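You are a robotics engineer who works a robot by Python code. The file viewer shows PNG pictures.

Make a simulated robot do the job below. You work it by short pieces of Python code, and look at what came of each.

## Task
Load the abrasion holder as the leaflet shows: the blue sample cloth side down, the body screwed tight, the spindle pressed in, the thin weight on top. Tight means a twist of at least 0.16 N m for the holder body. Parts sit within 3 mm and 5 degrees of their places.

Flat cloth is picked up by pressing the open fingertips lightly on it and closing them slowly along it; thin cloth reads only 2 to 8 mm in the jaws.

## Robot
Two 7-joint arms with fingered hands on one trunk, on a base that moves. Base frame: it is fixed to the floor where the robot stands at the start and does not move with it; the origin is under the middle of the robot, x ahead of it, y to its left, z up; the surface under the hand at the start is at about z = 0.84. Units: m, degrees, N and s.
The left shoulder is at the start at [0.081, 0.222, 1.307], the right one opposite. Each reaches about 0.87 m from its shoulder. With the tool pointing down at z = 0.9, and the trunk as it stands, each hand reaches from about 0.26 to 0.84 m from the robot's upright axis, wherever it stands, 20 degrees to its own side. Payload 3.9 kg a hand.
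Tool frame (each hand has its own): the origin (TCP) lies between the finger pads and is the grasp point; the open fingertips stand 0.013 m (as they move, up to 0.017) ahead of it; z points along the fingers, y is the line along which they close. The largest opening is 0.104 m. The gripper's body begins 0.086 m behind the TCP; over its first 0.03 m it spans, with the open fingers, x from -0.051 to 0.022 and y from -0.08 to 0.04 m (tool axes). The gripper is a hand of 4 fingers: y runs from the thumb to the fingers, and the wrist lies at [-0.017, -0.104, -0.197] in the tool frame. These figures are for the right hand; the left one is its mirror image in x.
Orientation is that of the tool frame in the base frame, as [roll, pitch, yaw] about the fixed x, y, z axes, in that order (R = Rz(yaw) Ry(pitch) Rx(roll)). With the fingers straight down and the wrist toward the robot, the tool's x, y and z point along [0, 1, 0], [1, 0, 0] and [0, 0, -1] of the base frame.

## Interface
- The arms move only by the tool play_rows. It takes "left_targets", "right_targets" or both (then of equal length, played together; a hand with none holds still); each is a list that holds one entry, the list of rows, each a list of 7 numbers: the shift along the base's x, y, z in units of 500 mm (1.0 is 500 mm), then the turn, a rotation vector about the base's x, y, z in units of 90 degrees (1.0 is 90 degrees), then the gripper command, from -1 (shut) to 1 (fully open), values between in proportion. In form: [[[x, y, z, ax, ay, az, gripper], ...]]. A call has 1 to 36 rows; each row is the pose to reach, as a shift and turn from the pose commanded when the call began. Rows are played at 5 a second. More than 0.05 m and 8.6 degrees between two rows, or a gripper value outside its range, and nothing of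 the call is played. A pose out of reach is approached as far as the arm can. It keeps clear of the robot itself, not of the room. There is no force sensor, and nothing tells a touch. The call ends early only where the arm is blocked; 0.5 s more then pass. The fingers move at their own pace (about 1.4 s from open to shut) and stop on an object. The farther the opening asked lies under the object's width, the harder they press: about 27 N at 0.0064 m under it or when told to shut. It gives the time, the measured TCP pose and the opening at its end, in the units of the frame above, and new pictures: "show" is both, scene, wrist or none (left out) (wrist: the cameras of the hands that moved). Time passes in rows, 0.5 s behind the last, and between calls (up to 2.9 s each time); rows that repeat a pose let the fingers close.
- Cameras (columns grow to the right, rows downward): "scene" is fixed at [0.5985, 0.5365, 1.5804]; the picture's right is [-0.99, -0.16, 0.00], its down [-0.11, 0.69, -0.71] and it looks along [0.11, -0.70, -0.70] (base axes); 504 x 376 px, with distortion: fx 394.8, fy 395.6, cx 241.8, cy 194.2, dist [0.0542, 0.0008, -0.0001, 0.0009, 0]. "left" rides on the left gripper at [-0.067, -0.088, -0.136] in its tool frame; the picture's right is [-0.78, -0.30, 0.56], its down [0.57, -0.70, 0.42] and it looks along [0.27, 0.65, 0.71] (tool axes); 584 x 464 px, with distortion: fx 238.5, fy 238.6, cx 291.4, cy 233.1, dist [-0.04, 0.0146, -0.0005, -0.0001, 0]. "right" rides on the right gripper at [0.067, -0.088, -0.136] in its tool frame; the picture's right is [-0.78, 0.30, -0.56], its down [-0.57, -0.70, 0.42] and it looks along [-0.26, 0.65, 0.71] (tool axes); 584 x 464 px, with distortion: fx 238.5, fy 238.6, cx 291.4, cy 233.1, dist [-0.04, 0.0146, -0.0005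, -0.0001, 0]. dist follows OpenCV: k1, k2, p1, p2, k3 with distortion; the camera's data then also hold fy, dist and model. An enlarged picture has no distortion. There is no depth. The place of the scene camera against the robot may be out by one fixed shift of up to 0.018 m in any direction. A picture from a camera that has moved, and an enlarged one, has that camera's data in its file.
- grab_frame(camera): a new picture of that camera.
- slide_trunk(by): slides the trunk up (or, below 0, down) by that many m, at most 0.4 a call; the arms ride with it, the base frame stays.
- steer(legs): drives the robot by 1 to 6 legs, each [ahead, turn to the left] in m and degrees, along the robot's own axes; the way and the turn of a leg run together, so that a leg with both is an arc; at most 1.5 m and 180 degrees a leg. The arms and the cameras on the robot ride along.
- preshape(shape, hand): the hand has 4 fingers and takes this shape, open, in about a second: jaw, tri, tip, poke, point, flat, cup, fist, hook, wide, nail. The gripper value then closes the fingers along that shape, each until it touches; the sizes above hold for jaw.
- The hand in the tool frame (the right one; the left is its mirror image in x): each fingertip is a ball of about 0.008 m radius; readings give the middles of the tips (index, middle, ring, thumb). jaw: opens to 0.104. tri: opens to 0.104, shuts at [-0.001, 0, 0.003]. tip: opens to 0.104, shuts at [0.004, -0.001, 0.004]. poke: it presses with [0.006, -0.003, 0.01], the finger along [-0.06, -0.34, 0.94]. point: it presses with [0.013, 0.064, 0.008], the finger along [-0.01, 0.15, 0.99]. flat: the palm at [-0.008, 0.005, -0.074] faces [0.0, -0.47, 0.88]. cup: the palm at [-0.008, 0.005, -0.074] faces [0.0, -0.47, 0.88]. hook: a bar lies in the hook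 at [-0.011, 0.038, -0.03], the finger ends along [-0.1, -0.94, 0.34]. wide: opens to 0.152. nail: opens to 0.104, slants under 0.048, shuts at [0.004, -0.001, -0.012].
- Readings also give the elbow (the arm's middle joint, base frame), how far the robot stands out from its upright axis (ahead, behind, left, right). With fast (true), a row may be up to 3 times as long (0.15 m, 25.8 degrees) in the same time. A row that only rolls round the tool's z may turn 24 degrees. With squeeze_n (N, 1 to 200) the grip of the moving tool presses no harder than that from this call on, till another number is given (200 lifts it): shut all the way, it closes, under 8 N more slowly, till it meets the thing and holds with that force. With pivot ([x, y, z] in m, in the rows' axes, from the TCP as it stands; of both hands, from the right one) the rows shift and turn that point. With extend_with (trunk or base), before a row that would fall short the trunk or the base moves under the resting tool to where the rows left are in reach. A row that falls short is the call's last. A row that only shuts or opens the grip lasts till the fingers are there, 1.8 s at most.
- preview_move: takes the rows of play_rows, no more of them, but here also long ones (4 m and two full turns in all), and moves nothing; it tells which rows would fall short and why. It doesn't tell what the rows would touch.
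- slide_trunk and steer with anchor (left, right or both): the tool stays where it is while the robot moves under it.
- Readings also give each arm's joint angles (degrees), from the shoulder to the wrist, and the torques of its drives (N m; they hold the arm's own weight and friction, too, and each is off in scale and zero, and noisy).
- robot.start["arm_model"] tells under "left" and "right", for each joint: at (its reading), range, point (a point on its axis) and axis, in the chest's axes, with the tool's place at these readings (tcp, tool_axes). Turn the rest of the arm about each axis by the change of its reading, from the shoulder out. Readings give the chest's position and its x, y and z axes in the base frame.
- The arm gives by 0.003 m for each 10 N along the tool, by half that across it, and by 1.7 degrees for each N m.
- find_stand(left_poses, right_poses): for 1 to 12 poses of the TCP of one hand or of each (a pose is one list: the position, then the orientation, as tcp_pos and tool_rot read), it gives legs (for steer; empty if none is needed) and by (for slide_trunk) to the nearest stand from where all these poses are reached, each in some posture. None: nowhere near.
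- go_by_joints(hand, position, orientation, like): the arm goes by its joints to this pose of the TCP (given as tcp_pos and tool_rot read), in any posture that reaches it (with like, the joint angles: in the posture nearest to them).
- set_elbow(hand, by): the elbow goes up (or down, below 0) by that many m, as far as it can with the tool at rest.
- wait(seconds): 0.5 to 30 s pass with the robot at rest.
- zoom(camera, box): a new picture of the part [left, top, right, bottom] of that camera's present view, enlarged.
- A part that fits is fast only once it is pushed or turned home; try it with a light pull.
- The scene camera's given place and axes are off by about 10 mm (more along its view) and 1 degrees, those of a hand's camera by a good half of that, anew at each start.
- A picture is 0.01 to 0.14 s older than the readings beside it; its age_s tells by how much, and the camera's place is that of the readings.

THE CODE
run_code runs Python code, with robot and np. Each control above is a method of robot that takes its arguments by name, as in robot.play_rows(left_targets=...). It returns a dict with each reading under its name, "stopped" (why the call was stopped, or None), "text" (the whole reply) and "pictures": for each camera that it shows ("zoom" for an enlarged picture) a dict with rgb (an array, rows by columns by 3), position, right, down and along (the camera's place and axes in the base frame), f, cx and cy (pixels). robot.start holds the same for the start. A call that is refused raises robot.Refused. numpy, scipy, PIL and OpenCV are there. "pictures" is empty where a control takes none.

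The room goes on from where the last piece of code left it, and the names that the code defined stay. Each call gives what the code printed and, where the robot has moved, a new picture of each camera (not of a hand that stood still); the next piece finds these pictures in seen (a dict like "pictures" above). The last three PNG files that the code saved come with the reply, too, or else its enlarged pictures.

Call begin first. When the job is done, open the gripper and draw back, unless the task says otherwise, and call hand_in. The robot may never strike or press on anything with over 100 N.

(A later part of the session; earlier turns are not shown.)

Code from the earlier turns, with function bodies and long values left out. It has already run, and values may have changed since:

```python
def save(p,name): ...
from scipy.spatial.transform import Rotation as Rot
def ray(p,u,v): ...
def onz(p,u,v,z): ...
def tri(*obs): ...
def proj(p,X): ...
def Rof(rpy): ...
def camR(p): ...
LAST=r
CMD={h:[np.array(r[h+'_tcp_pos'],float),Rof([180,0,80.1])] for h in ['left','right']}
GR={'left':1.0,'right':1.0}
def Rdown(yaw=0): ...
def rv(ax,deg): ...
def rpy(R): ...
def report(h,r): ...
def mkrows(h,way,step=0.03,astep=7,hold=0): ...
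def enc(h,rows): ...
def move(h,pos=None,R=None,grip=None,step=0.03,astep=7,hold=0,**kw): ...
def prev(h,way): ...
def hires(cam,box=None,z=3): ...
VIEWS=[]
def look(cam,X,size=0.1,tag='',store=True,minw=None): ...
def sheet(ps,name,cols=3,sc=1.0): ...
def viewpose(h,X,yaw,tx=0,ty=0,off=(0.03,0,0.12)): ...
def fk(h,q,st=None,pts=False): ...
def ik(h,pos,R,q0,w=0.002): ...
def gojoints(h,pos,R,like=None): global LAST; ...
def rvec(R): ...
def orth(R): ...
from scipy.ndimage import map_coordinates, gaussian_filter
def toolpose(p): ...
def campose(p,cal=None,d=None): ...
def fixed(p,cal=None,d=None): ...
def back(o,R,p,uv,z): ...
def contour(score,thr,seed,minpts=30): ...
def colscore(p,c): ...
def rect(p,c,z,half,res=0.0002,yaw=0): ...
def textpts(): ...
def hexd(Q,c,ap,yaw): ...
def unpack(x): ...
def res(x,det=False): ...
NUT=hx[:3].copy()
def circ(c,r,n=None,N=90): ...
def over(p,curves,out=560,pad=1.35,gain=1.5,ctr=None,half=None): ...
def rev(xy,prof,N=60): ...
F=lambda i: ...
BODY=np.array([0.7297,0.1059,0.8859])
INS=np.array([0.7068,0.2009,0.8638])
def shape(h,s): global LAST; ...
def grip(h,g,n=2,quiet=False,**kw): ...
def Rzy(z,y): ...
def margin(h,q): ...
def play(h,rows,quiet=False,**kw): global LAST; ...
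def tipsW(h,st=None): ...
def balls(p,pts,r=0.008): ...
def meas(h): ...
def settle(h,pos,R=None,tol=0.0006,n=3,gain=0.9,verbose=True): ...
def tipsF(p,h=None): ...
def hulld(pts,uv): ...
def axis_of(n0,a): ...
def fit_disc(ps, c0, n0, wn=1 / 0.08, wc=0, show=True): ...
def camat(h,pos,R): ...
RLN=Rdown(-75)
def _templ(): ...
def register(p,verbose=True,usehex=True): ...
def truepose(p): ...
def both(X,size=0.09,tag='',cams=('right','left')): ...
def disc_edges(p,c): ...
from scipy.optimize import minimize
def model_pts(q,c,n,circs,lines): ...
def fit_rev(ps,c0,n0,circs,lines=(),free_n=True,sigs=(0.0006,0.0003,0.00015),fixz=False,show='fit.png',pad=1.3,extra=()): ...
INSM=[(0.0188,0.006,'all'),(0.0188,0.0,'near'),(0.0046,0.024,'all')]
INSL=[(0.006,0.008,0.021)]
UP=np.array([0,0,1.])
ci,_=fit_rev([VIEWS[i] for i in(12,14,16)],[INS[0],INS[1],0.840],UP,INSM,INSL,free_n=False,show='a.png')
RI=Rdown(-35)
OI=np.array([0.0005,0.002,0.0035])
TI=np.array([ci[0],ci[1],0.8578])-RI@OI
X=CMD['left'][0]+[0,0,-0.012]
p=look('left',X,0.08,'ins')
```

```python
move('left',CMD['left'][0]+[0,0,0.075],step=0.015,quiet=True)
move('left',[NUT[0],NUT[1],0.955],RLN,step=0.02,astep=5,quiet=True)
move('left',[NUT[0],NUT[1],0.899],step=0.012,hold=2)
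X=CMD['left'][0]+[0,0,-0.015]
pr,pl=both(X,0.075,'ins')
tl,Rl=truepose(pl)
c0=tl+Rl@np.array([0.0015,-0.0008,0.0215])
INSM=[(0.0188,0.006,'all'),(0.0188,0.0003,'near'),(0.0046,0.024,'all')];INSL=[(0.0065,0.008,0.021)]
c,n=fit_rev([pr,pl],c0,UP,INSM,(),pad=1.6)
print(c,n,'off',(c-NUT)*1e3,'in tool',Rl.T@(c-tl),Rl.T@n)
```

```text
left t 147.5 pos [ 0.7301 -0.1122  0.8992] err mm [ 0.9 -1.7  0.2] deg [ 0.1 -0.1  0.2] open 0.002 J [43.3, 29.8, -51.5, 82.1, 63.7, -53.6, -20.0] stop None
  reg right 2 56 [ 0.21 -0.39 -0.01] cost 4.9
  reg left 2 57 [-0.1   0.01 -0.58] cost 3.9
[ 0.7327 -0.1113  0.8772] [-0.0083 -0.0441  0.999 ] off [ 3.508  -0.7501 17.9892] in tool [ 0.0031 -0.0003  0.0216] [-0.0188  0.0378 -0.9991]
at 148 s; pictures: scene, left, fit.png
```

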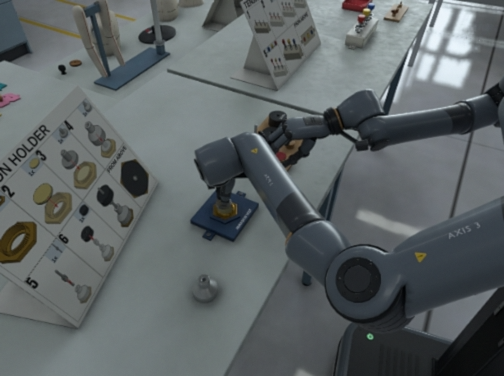

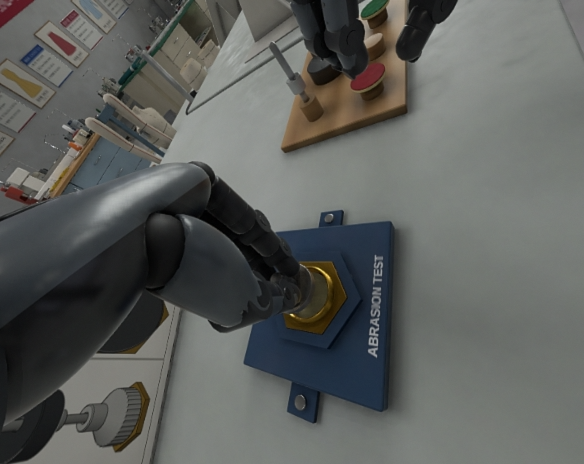

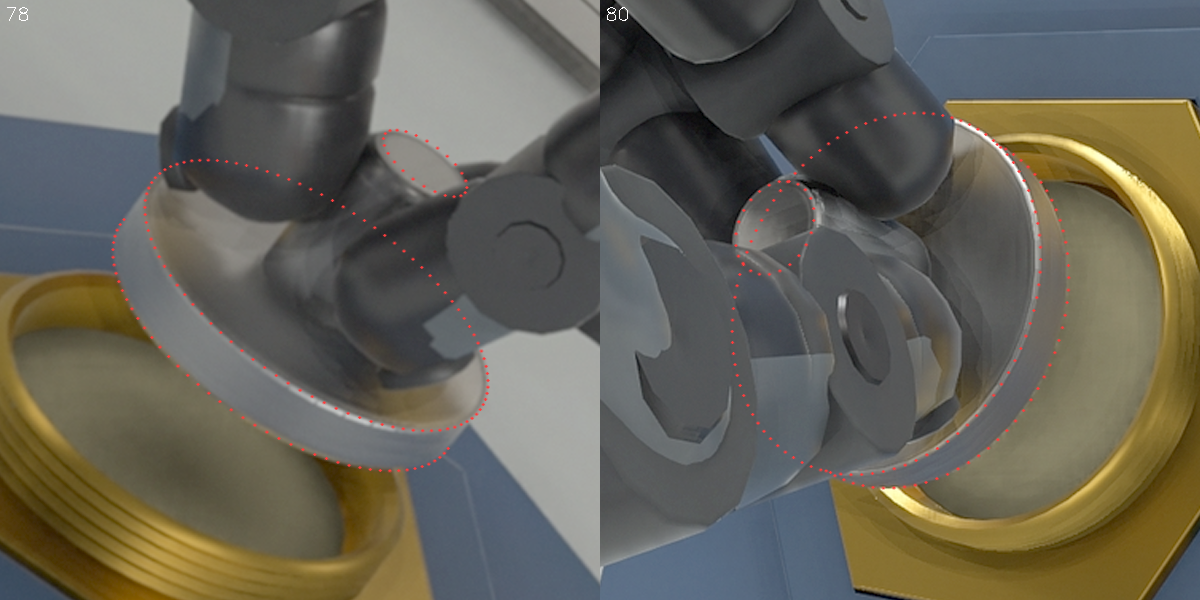

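```python
def align(h,c,n,ct,nt=UP,frac=1.0):
    # command that takes the held thing's point c to ct and its axis n to nt
    ax=np.cross(n,nt); dR=Rot.from_rotvec(ax/max(np.linalg.norm(ax),1e-9)*np.arcsin(min(1,np.linalg.norm(ax)))*frac).as_matrix()
    p,R=CMD[h]; return np.array(ct)+dR@(p-c),dR@R
p_,R_=align('left',c,n,[NUT[0],NUT[1],0.8685])
OIN=Rl.T@(c-tl);NIN=Rl.T@n
move('left',p_,R_,step=0.004,hold=2)
pr,pl=both(CMD['left'][0]+[0,0,-0.015],0.075,'ins')
tl,Rl=truepose(pl)
c,n=fit_rev([pr,pl],tl+Rl@OIN,Rl@NIN,INSM,(),pad=1.5,sigs=(0.0003,0.00015),extra=rev(NUT,[(0.020,0.8658)]))
print(c,n,'off',(c-NUT)*1e3,'in tool',Rl.T@(c-tl),Rl.T@n)
```

```text
left t 148.6 pos [ 0.7268 -0.1107  0.889 ] err mm [ 1.  -1.9 -1.3] deg [-0.1  0.1  0.2] open 0.002 J [41.3, 30.1, -50.4, 82.0, 65.9, -51.3, -22.6] stop None
  reg right 2 56 [ 0.19 -0.34  0.02] cost 4.8
  reg left 2 51 [-0.42 -0.04  0.19] cost 3.4
[ 0.7288 -0.1103  0.8683] [-0.0002  0.0029  1.    ] off [-0.3754  0.2346  9.0698] in tool [ 0.0031 -0.0006  0.0211] [-0.0208  0.0388 -0.999 ]
at 149 s; pictures: scene, left, fit.png
```

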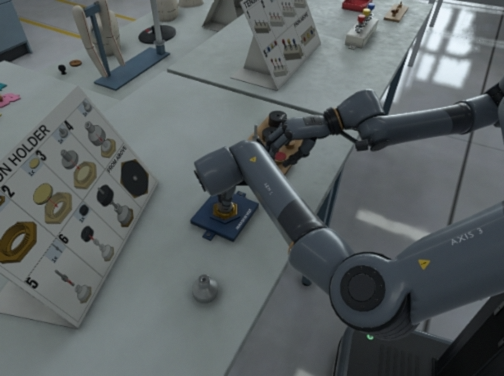

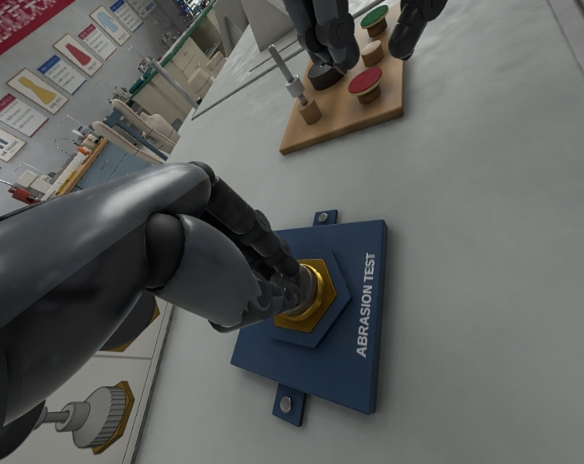

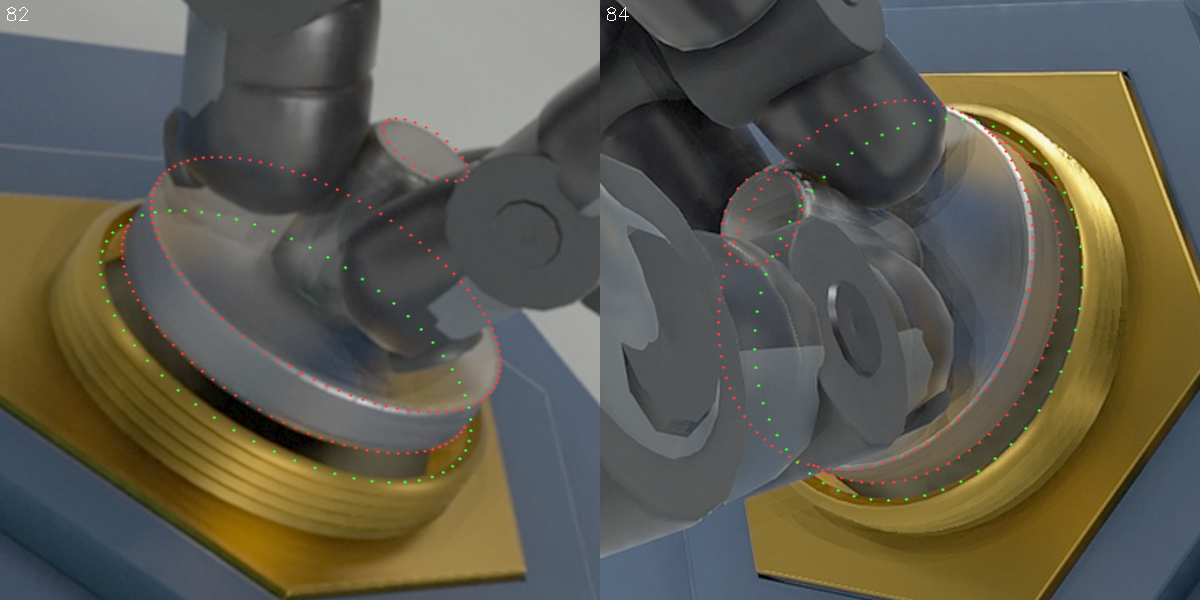

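```python
move('left',CMD['left'][0]+[0.0002,-0.0001,-0.0088],step=0.002,hold=2)
pr,pl=both(CMD['left'][0]+[0,0,-0.015],0.075,'ins')
tl,Rl=truepose(pl)
c,n=fit_rev([pr,pl],tl+Rl@OIN,Rl@NIN,[INSM[0],INSM[2]],(),pad=1.5,sigs=(0.0003,0.00015),extra=rev(NUT,[(0.020,0.8658)]))
print(c,n,'off',(c-NUT)*1e3,'in tool',Rl.T@(c-tl),Rl.T@n)
```

```text
left t 150.1 pos [ 0.7271 -0.1104  0.8824] err mm [ 1.1 -1.5  0.9] deg [-0.2 -0.1  0.1] open 0.0019 J [41.1, 29.5, -50.7, 80.8, 65.9, -50.6, -23.5] stop None
  reg right 2 55 [ 0.2  -0.38 -0.01] cost 4.2
  reg left 2 51 [-0.11  0.26 -0.1 ] cost 3.4
[ 0.7291 -0.11    0.8606] [-0.0136 -0.0198  0.9997] off [-0.1166  0.5861  1.3605] in tool [ 0.0034 -0.0007  0.0212] [-0.0394  0.0581 -0.9975]
at 150 s; pictures: scene, left, fit.png
```

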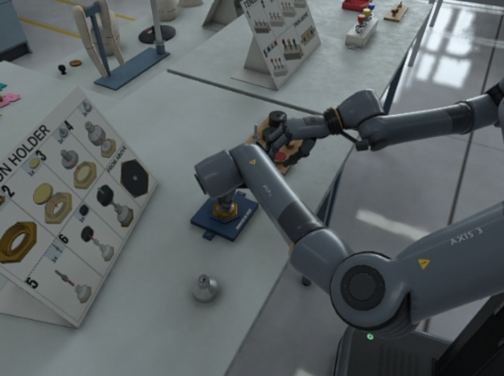

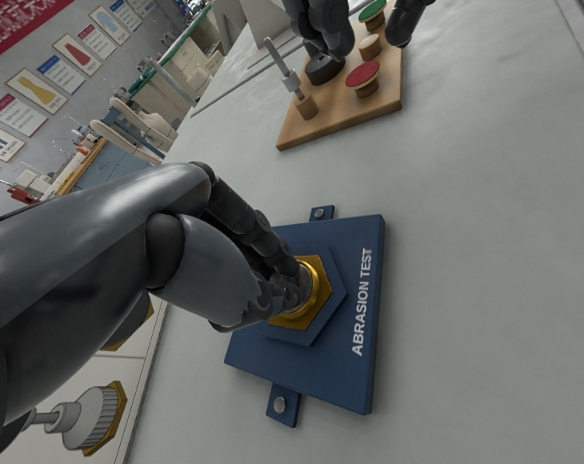

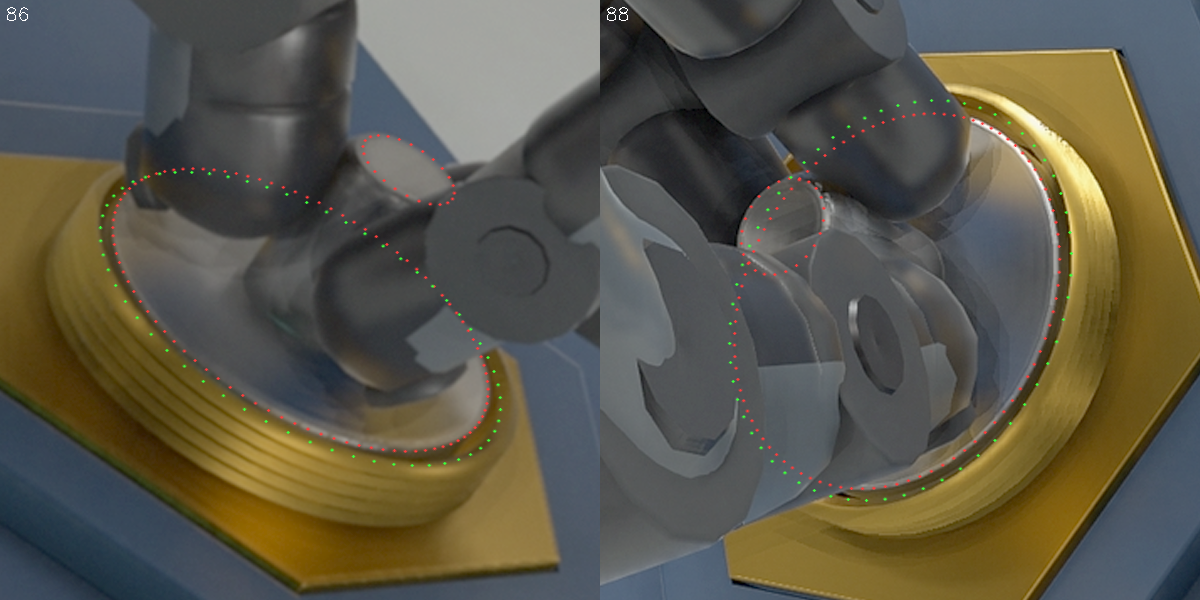

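```python
grip('left',-0.4,2)
move('left',CMD['left'][0]+[0,0,0.06],step=0.012,hold=1)
pr,pl=both(NUT+[0,0,0.012],0.075,'ins')
c,n=fit_rev([pr,pl],c,UP,[INSM[0],INSM[2]],INSL,pad=1.5,sigs=(0.0003,0.00015),extra=rev(NUT,[(0.020,0.8658)]))
print(c,n,'off',(c-NUT)*1e3)
```

```text
left g -0.4 open 0.0308 [[-0.0084, 0.0241, 0.0038], [0.0107, 0.0225, 0.0043], [0.03, -0.0076, -0.0542], [-0.0001, -0.0251, 0.0029]]
left t 153.2 pos [ 0.7264 -0.1114  0.9411] err mm [ 0.4 -2.5 -0.4] deg [-0.   0.2  0.2] open 0.0307 J [43.1, 33.0, -48.0, 88.4, 66.2, -56.4, -18.2] stop None
  reg right 2 67 [ 0.2  -0.39  0.02] cost 7.7
  reg left 2 68 [ 0.16 -0.27 -0.05] cost 3.7
[ 0.7291 -0.11    0.8602] [-0.0052 -0.0037  1.    ] off [-0.0738  0.5491  0.9977]
at 153 s; pictures: scene, left, fit.png
```

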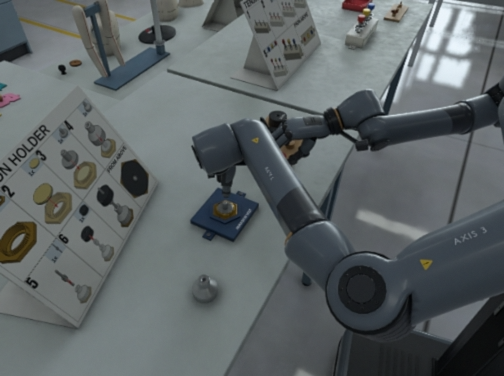

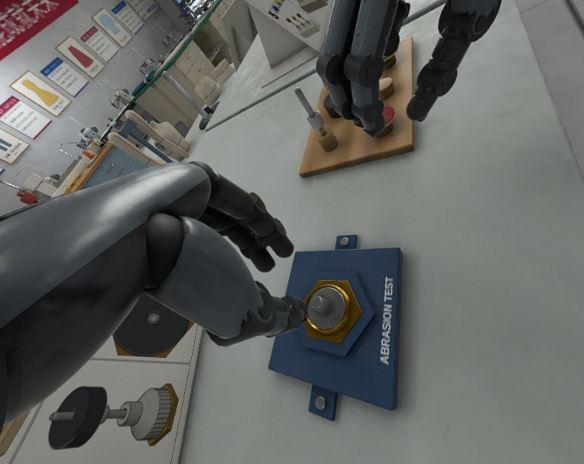

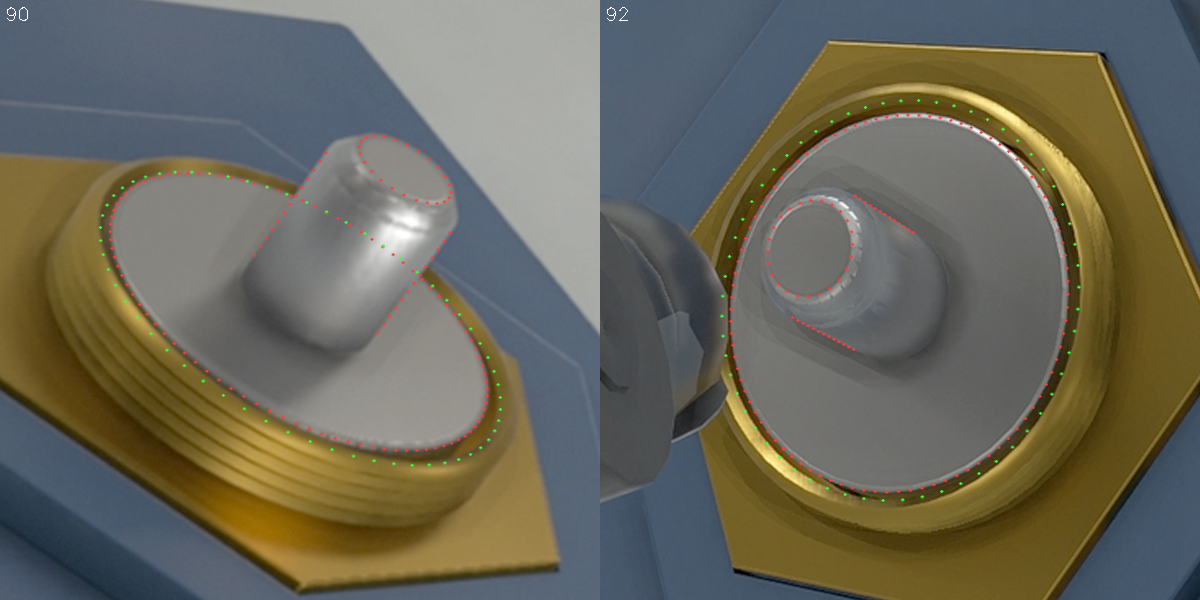

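```python
BM=[(0.011,0.046,'all'),(0.0055,0.046,'all'),(0.012,0.030,'near'),(0.0258,0.0,'near')];BL=[(0.012,0.032,0.044)]
cb,_=fit_rev([VIEWS[i] for i in(11,13,15)],[BODY[0],BODY[1],0.840],UP,BM,BL,free_n=False,show='a.png',pad=1.15); print(cb)
OBS=(np.array([0.545,-0.285,0.945]),Rdown(15)@rv([1,0,0],-30))
move('right',*OBS)
RB=Rdown(-20); OB=np.array([0.0007,0.0,0.0035])
TB=np.array([cb[0],cb[1],0.8515])-RB@OB
move('left',CMD['left'][0]+[0,0,0.03],grip=0.45,quiet=True)
move('left',TB+[0,0,0.12],RB,quiet=True)
move('left',TB+[0,0,0.035],step=0.02,hold=2)
p=look('left',cb+[0,0,0.025],0.11,'body')
sheet([over(p,[model_pts(fixed(p),cb,UP,BM,BL)[0]]+balls(p,tipsF(p)[[0,1,3]]),600,1.2,1.6),look('right',cb+[0,0,0.02],0.12)],'b.png')
print(tipsF(p),LAST['left_fingertips'])
```

```text
[0.73   0.1059 0.8399]
right t 154.6 pos [ 0.5446 -0.2831  0.9458] err mm [-0.4  1.9  0.8] deg [0.3 0.2 0.1] open 0.0261 J [-25.4, 43.7, -23.6, 127.9, 1.3, -18.8, 26.8] stop None
left t 158.8 pos [0.73   0.1056 0.8895] err mm [ 0.3  0.3 -0.5] deg [ 0.   0.  -0.2] open 0.076 J [14.2, 48.0, -37.0, 105.0, 25.1, -54.4, 37.1] stop None
[[0.7689 0.0794 0.8858]
 [0.7772 0.1001 0.8855]
 [0.7335 0.136  0.944 ]
 [0.6872 0.1214 0.8868]] [[-0.0108, 0.0452, 0.004], [0.0115, 0.0458, 0.0043], [0.03, -0.0076, -0.0542], [0.0003, -0.046, 0.003]]
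at 159 s; pictures: scene, right, left, a.png, b.png
```

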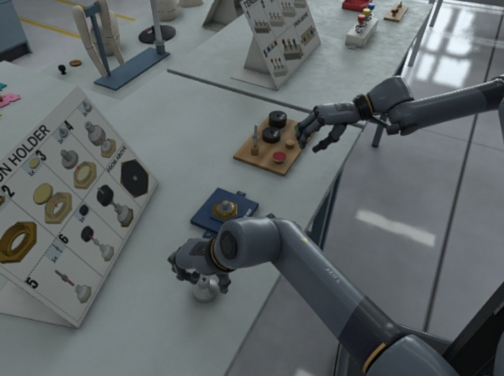

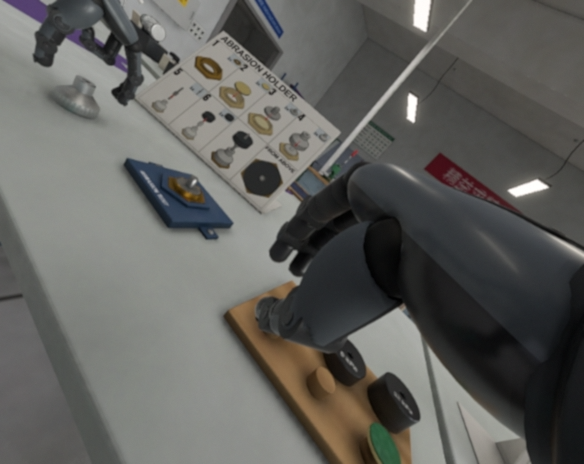

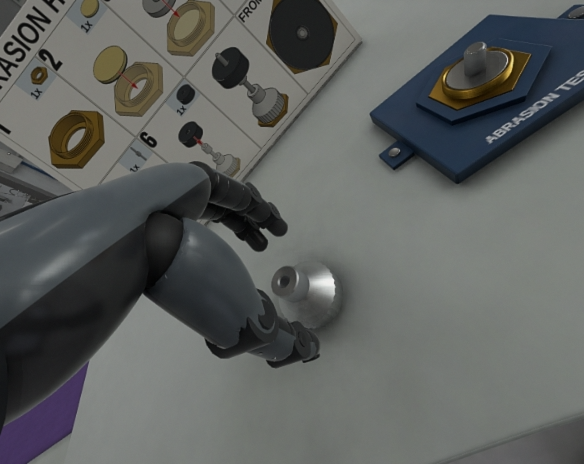

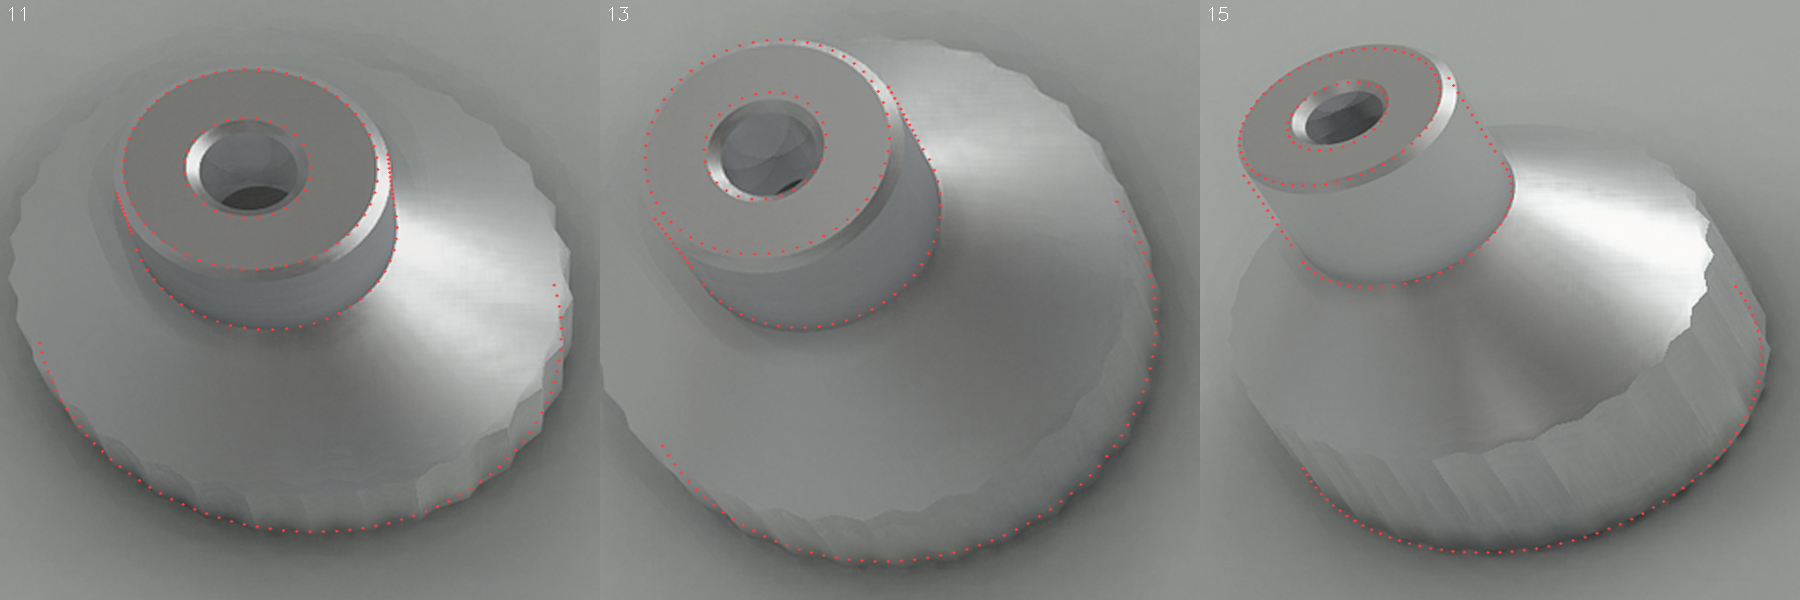

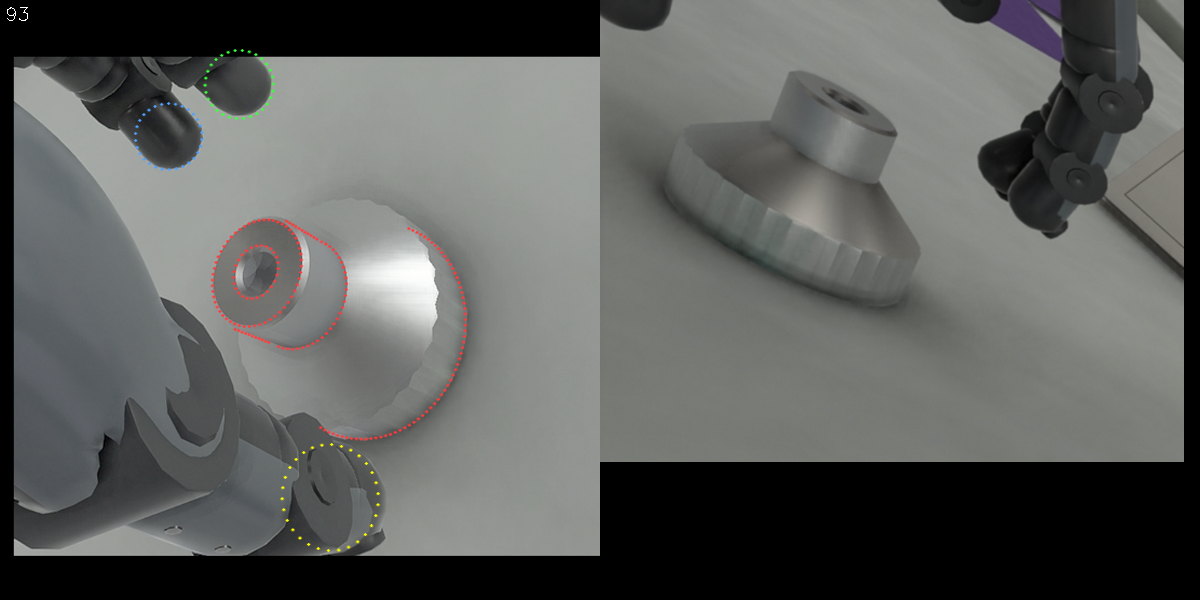

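```python
move('left',TB+[0,0,0.0003],step=0.01,hold=2)
r=grip('left',-1,3,squeeze_n=10)
move('left',CMD['left'][0]+[0,0,0.02],step=0.005,hold=1)
X=cb+[0,0,0.04]
pl=look('left',X,0.10,'body');pr=look('right',X,0.1,'body');tl,Rl=truepose(pl)
c,n=fit_rev([pr,pl],cb+[0,0,0.02],UP,BM,BL,pad=1.5)
print(c,n,'in tool',Rl.T@(c-tl),Rl.T@n,LAST['left_fingertips'])
```

```text
left t 160.1 pos [0.7295 0.1035 0.8554] err mm [-0.2 -1.8  0.1] deg [ 0.   0.  -0.2] open 0.076 J [13.8, 45.7, -39.4, 99.9, 22.2, -49.9, 37.7] stop None
left g -1 open 0.0444 [[-0.0087, 0.0272, 0.0046], [0.0117, 0.0284, 0.0041], [0.03, -0.007, -0.0586], [-0.0007, -0.0345, 0.0035]]
left t 163.4 pos [0.7301 0.1038 0.8767] err mm [ 0.4 -1.5  1.4] deg [ 0.   0.  -0.2] open 0.044 J [14.2, 47.1, -38.3, 103.0, 23.7, -52.6, 37.7] stop None
[0.7286 0.1054 0.8615] [0.0073 0.0177 0.9998] in tool [ 0.0015 -0.0023  0.0153] [ 0.0195  0.0011 -0.9998] [[-0.0087, 0.0272, 0.0046], [0.0117, 0.0284, 0.0041], [0.0298, -0.0035, -0.0638], [-0.0007, -0.0345, 0.0035]]
at 163 s; pictures: scene, left, fit.png
```

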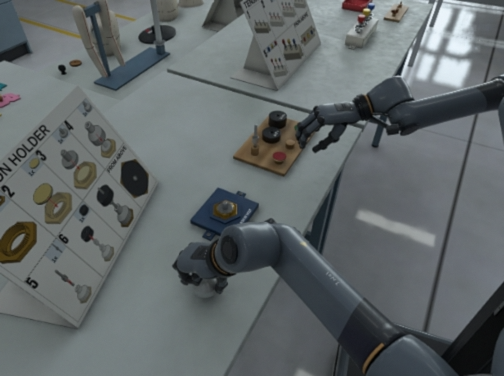

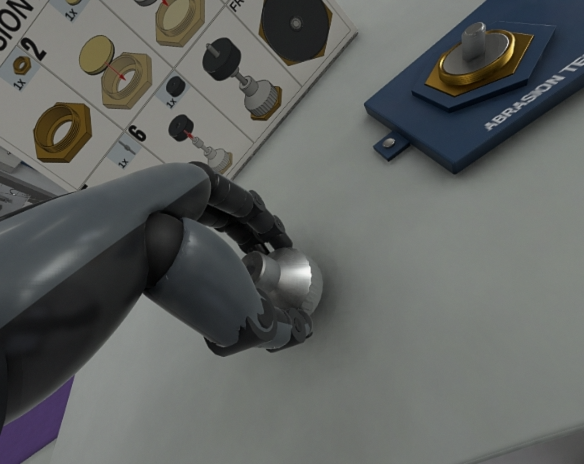

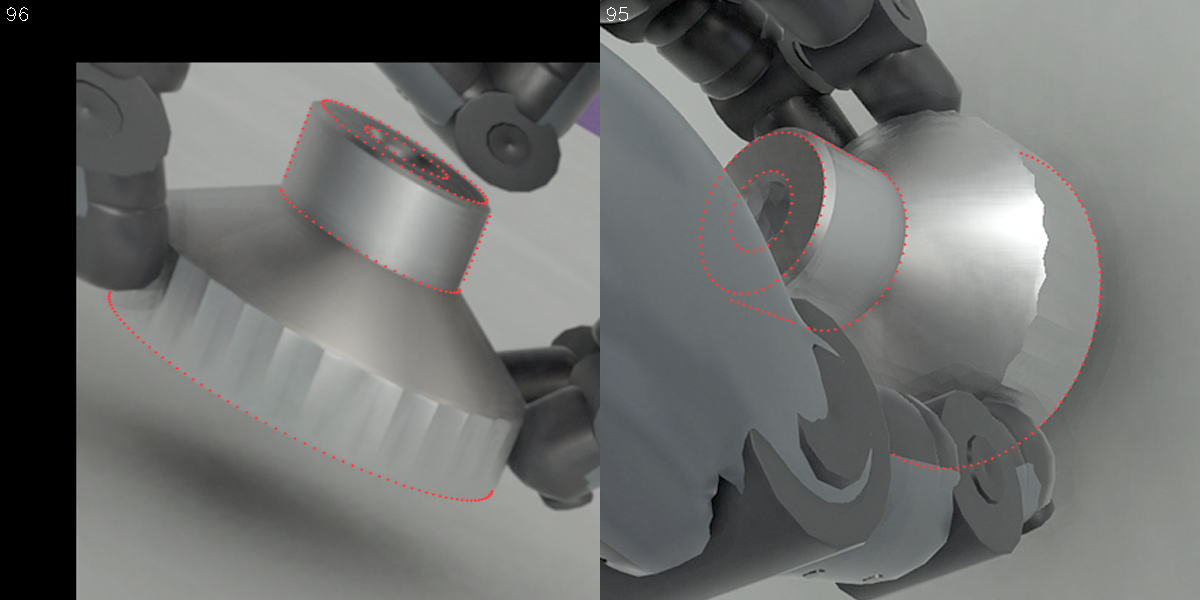

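```python
OBD=Rl.T@(c-tl);NBD=Rl.T@n
move('left',CMD['left'][0]+[0,0,0.065],step=0.015,quiet=True)
R0=Rdown(0)
move('left',np.array([NUT[0],NUT[1],0.925])-R0@OBD,R0,step=0.02,astep=5,quiet=True)
move('left',np.array([NUT[0],NUT[1],0.889])-R0@OBD,R0,step=0.01,hold=2)
def mbody(show='fit.png',sigs=(0.0006,0.0003,0.00015),extra=()):
    global c,n,tl,Rl,pr,pl
    pr,pl=both(CMD['left'][0]+[0,0,0.002],0.095,'body'); tl,Rl=truepose(pl)
    c,n=fit_rev([pr,pl],tl+Rl@OBD,Rl@NBD,BM,BL,pad=1.6,show=show,sigs=sigs,extra=extra)
    print('body',c,n,'off',np.round((c-NUT)*1e3,2),'in tool',Rl.T@(c-tl),Rl.T@n,'tool-cmd',np.round((tl-CMD['left'][0])*1e3,1))
mbody(); print(LAST['left_joint torques'])
```

```text
left t 168.7 pos [ 0.7321 -0.1123  0.9046] err mm [ 0.6 -0.3  0.3] deg [ 0.1 -0.   0. ] open 0.044 J [35.2, 16.1, -52.9, 83.5, 2.7, -77.3, 70.4] stop None
  reg right 2 42 [-0.36 -0.1  -0.66] cost 5.0
  reg left 2 37 [-0.4  -0.46 -0.24] cost 2.6
body [ 0.7303 -0.1116  0.889 ] [0.0031 0.0228 0.9997] off [ 1.13 -1.09 29.76] in tool [ 0.0015 -0.0021  0.0156] [ 0.0263  0.0054 -0.9996] tool-cmd [ 0.9 -1.1  0.2]
[15.59, 1.87, 5.05, 5.62, -1.58, 0.38, 0.22]
at 169 s; pictures: scene, left, fit.png
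```

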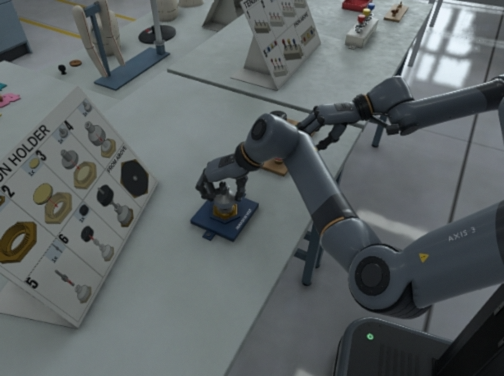

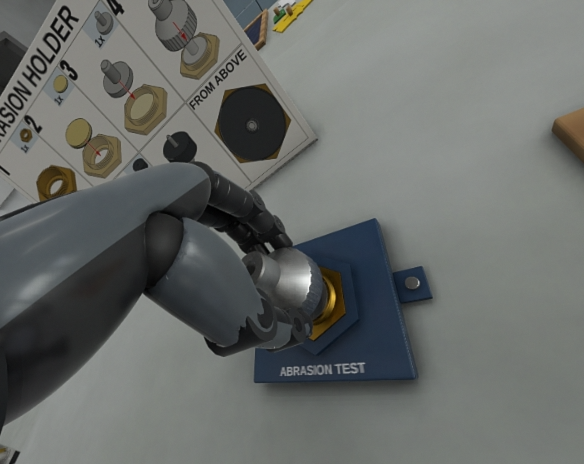

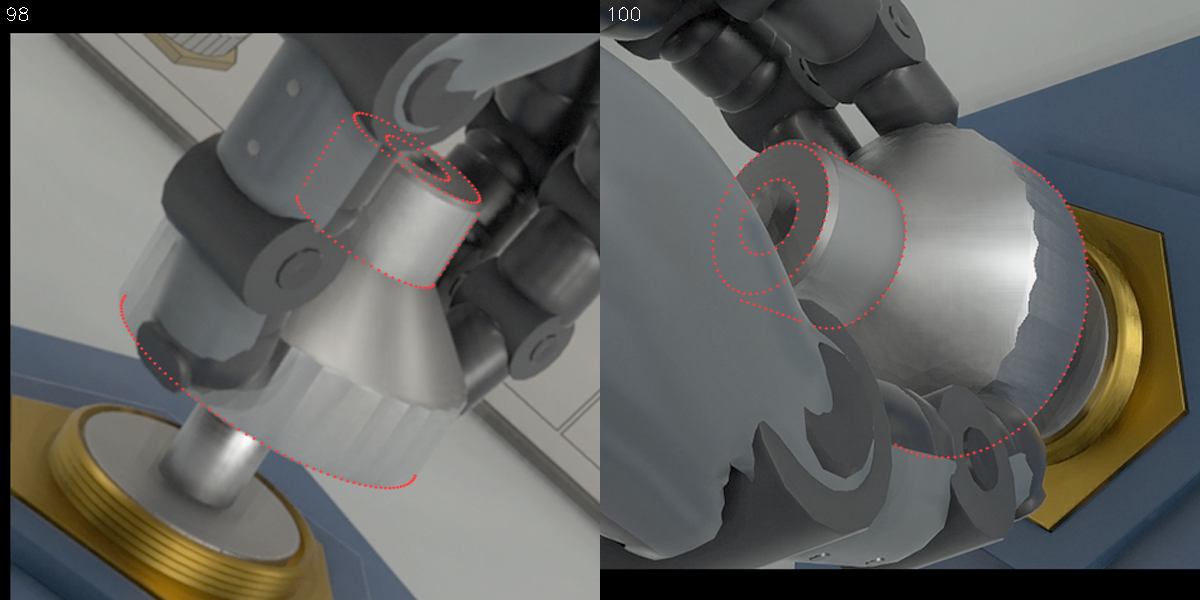

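```python
OBD=Rl.T@(c-tl);NBD=Rl.T@n
p_,R_=align('left',c,n,[NUT[0],NUT[1],0.887])
move('left',p_,R_,step=0.004,quiet=True)
move('left',p_+[0,0,-0.0178],step=0.003,hold=2)
mbody(); print(LAST['left_joint torques'])
```

```text
left t 171.0 pos [ 0.7291 -0.1125  0.8847] err mm [-1.2 -1.2  0.2] deg [-0.1  0.2 -0.1] open 0.043 J [34.7, 15.2, -54.2, 80.6, 1.5, -75.5, 71.1] stop None
  reg right 2 40 [-0.34 -0.14 -0.67] cost 6.9
  reg left 2 30 [ 0.08 -0.54 -0.43] cost 2.9
body [ 0.7279 -0.1112  0.8689] [-0.0058  0.0139  0.9999] off [-1.28 -0.63  9.71] in tool [ 0.0015 -0.002   0.0158] [ 0.0353 -0.0052 -0.9994] tool-cmd [-0.4 -1.7  0.2]
[14.49, 1.85, 5.35, 5.55, -1.41, 0.28, 0.17]
at 171 s; pictures: scene, left, fit.png
```

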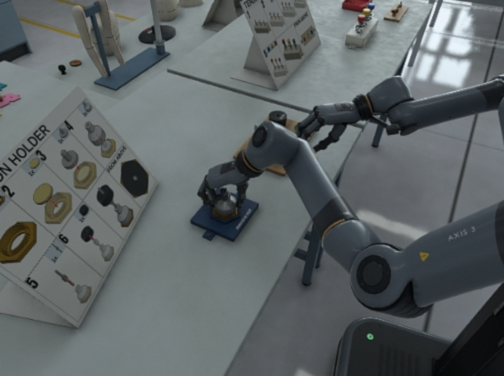

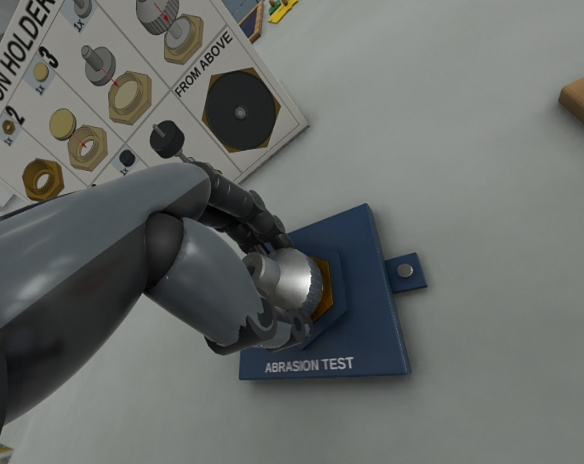

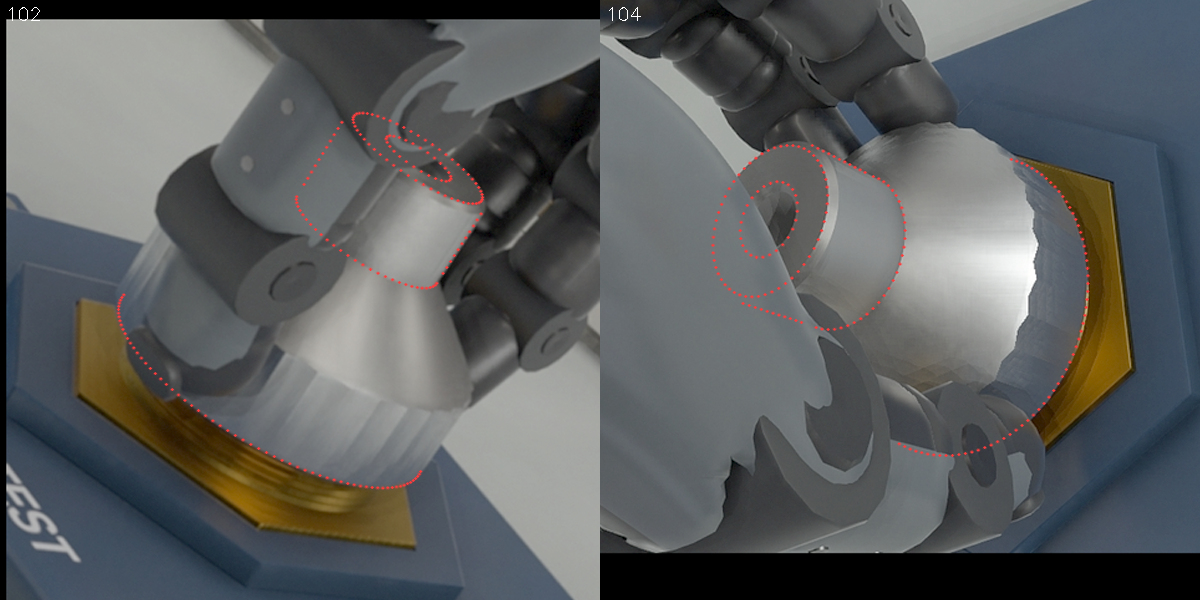

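```python
OBD=Rl.T@(c-tl);NBD=Rl.T@n
p_,R_=align('left',c,n,[NUT[0]-0.0002,NUT[1]-0.0001,0.868],frac=0.7)
move('left',p_,R_,step=0.002,quiet=True)
move('left',p_+[0,0,-0.005],step=0.0015,hold=2)
mbody(); print(LAST['left_joint torques'],LAST['left_fingertips'])
```

```text
left t 172.7 pos [ 0.7316 -0.1108  0.8797] err mm [0.2 0.1 1.1] deg [-0.2  0.   0. ] open 0.043 J [35.0, 14.8, -54.4, 79.2, 1.5, -75.1, 71.1] stop None
  reg right 2 39 [-0.38 -0.14 -0.59] cost 6.7
  reg left 2 27 [-0.55 -1.3  -0.51] cost 9.0
body [ 0.729  -0.1106  0.8646] [0.0021 0.0122 0.9999] off [-0.14 -0.02  5.35] in tool [ 0.0017 -0.0023  0.0155] [ 0.0417  0.0004 -0.9991] tool-cmd [-0.  -1.8  1.4]
[13.7, 1.99, 4.55, 5.26, -1.1, 0.17, 0.16] [[-0.0087, 0.0272, 0.0046], [0.0117, 0.0284, 0.0041], [0.0305, -0.0038, -0.0652], [-0.0007, -0.0345, 0.0035]]
at 173 s; pictures: scene, left, fit.png
```

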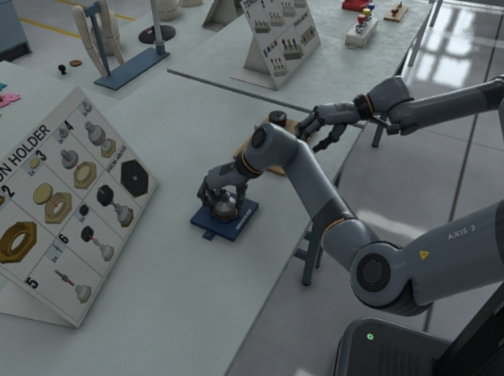

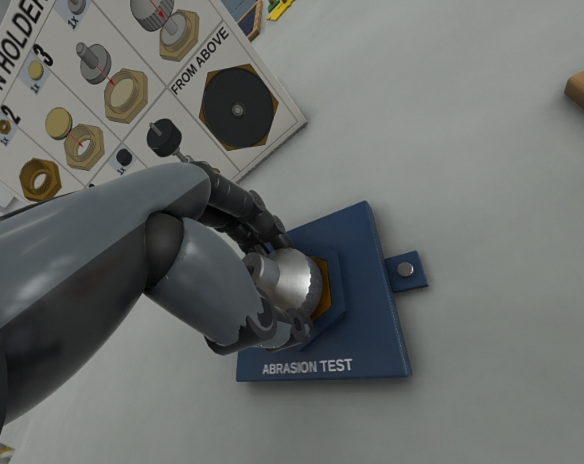

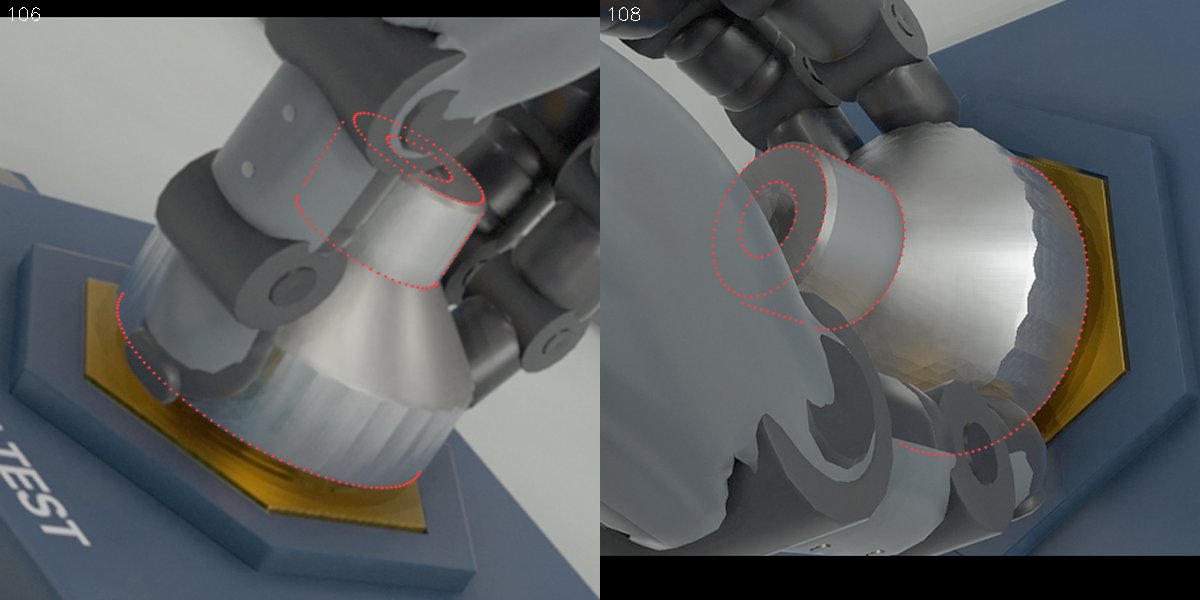

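```python
EL=np.array([0.00025,-0.0015,0.0003]); AX=NUT-EL
def turnrows(h,deg,dz=0,astep=7,ax=None,hold=0):
    ax=AX if ax is None else ax
    p0,R0=CMD[h]; N=int(np.ceil(abs(deg)/astep)); rows=[]
    for i in range(1,N+1):
        Rz=rv(UP,deg*i/N); rows.append((ax+Rz@(p0-ax)+[0,0,dz*i/N],Rz@R0,GR[h]))
    return rows+[rows[-1]]*hold
move('left',CMD['left'][0]+[0,0,-0.0007],quiet=True); print(LAST['left_joint torques'])
for k in range(2):
    play('left',turnrows('left',-55,-0.0003,5,hold=1)); print(LAST['left_joint torques'],LAST['left_fingertips'])
    mbody(show='ab'[k]+'.png',sigs=(0.0004,0.0002))
```

```text
[11.55, 2.51, 3.96, 3.59, -1.07, 0.05, 0.16]
left t 175.7 pos [ 0.7281 -0.1128  0.8793] err mm [-0.7 -0.6  1.7] deg [ 0.  -0.1 -0.1] open 0.043 J [42.2, 32.3, -61.3, 86.5, 41.3, -46.4, 15.8] stop None
[14.18, 6.86, 6.13, 3.03, -0.88, 0.07, -0.01] [[-0.0087, 0.0272, 0.0046], [0.0117, 0.0284, 0.0041], [0.0305, -0.0038, -0.0652], [-0.0007, -0.0345, 0.0035]]
  reg right 2 38 [-0.34 -0.07 -0.46] cost 5.8
  reg left 2 30 [-0.34 -0.2   0.11] cost 3.5
body [ 0.7287 -0.1107  0.8644] [0.0097 0.011  0.9999] off [-0.45 -0.19  5.2 ] in tool [ 0.0013 -0.0021  0.0153] [ 0.0492 -0.0049 -0.9988] tool-cmd [-0.4 -1.3  2.1]
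left t 178.4 pos [ 0.7257 -0.1118  0.8807] err mm [-0.6 -1.   3.4] deg [ 0.1 -0.1 -0.1] open 0.043 J [56.2, 24.9, -58.4, 60.7, 95.0, -63.3, -69.8] stop None
[17.37, 6.13, 4.98, 2.44, -0.28, 0.12, 0.18] [[-0.0087, 0.0272, 0.0046], [0.0117, 0.0284, 0.0041], [0.0305, -0.0038, -0.0652], [-0.0007, -0.0345, 0.0035]]
  reg right 2 42 [-0.32 -0.03 -0.38] cost 6.9
  reg left 2 37 [ 0.32  0.28 -0.43] cost 6.4
body [ 0.7293 -0.1103  0.8643] [ 0.0024 -0.0071  1.    ] off [0.11 0.27 5.11] in tool [ 0.002  -0.0023  0.0155] [ 0.039   0.0026 -0.9992] tool-cmd [-0.2 -0.8  2.4]
at 178 s; pictures: scene, left, a.png, b.png
```

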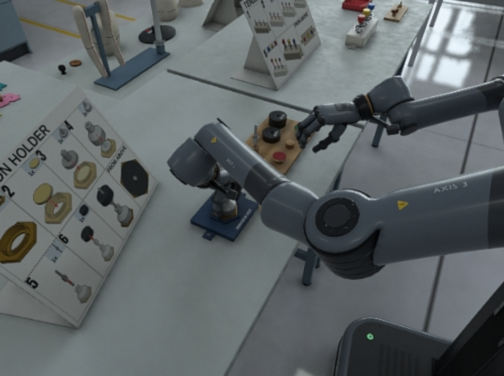

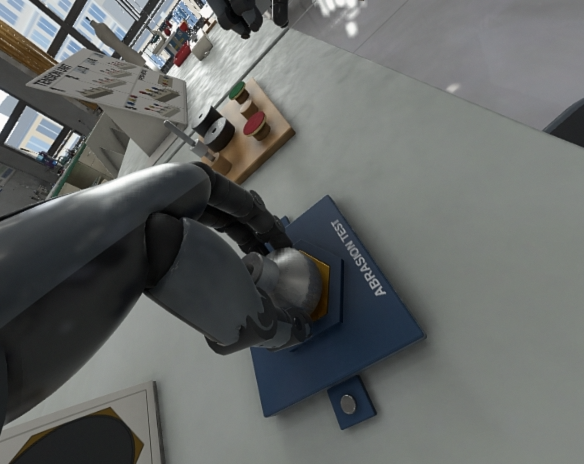

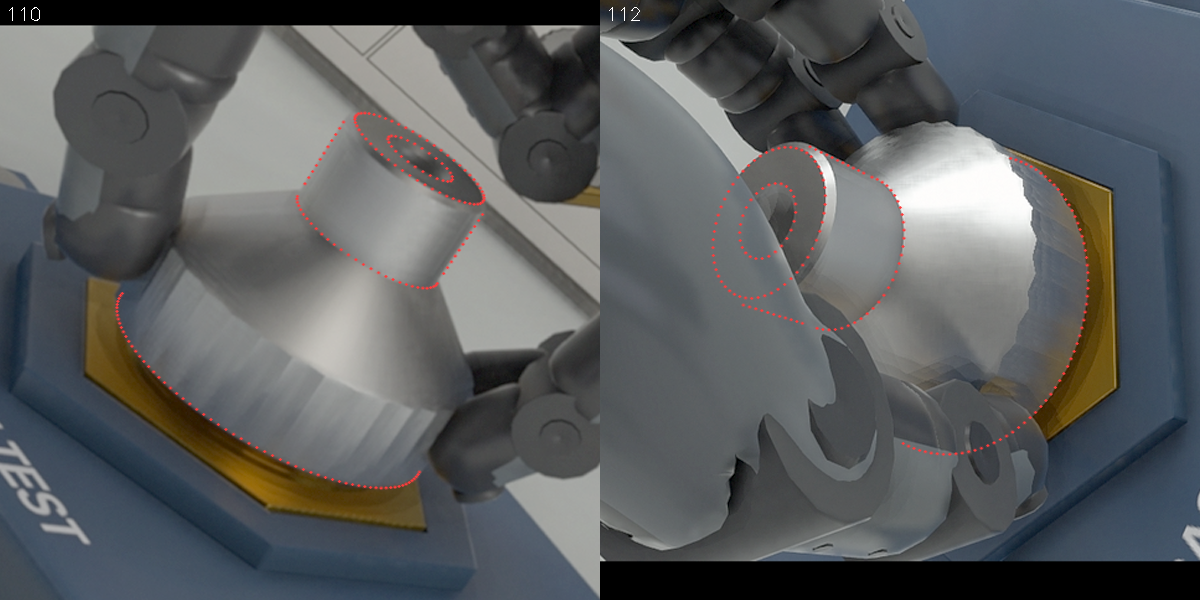

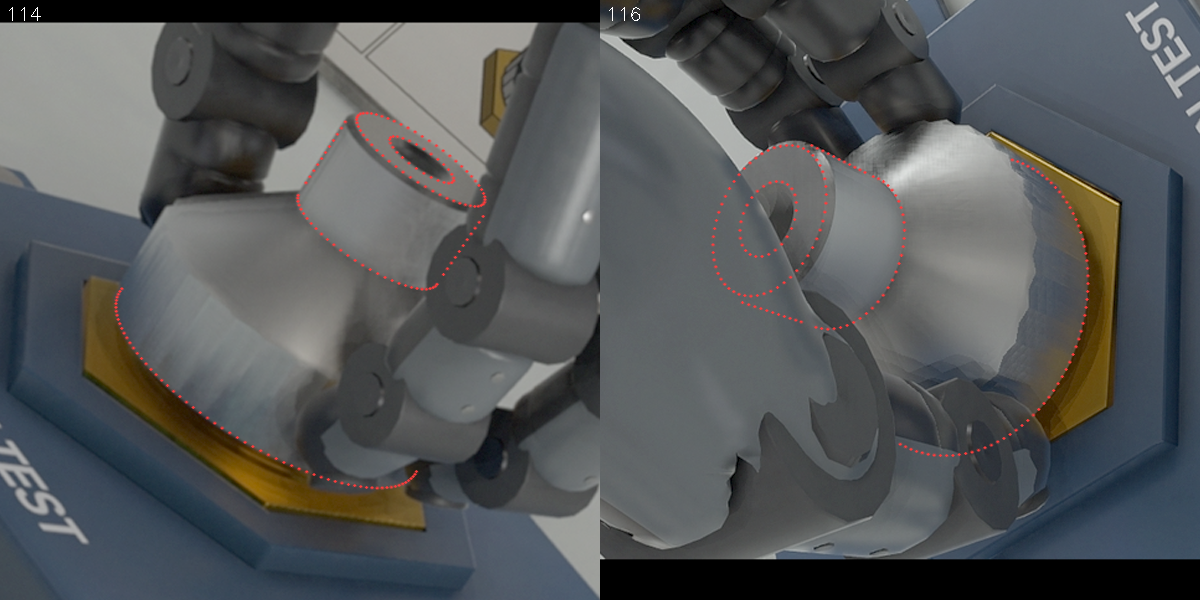

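```python
def bodypose(yaw,zb):
    R=Rdown(yaw); return np.array([AX[0],AX[1],zb-EL[2]])-R@np.array([0.0015,-0.0022,0.0150]),R
def windback(yaw0,yaw1,zb):
    ys=np.linspace(yaw0,yaw1,int(np.ceil(abs(yaw1-yaw0)/8))+1)
    play('left',[(*bodypose(y,zb),GR['left']) for y in ys]+[(*bodypose(yaw1,zb),GR['left'])],quiet=True)
def mfree(z0,show='fit.png'):
    global c,n,pr,pl
    pr,pl=both(np.array([NUT[0],NUT[1],z0+0.02]),0.095,'body')
    c,n=fit_rev([pr,pl],[NUT[0],NUT[1],z0],UP,BM,BL,pad=1.6,show=show,sigs=(0.0006,0.0003,0.00015))
    print('body',c,n,'off',np.round((c-NUT)*1e3,2))
move('left',CMD['left'][0]+[0,0,0.0018],quiet=True)
grip('left',0.35,2)
windback(-110,-60,0.8645)
mfree(0.8643)
```

```text
left g 0.35 open 0.0711 [[-0.0114, 0.0435, 0.0036], [0.0107, 0.0429, 0.0038], [0.0299, -0.0069, -0.0544], [-0.0007, -0.0442, 0.0027]]
  reg right 2 39 [-0.31 -0.05 -0.49] cost 4.5
  reg left 2 31 [-0.26 -0.15  0.17] cost 4.5
body [ 0.729  -0.1105  0.8642] [0.0115 0.0039 0.9999] off [-0.17  0.03  4.95]
at 183 s; pictures: scene, left, fit.png
```

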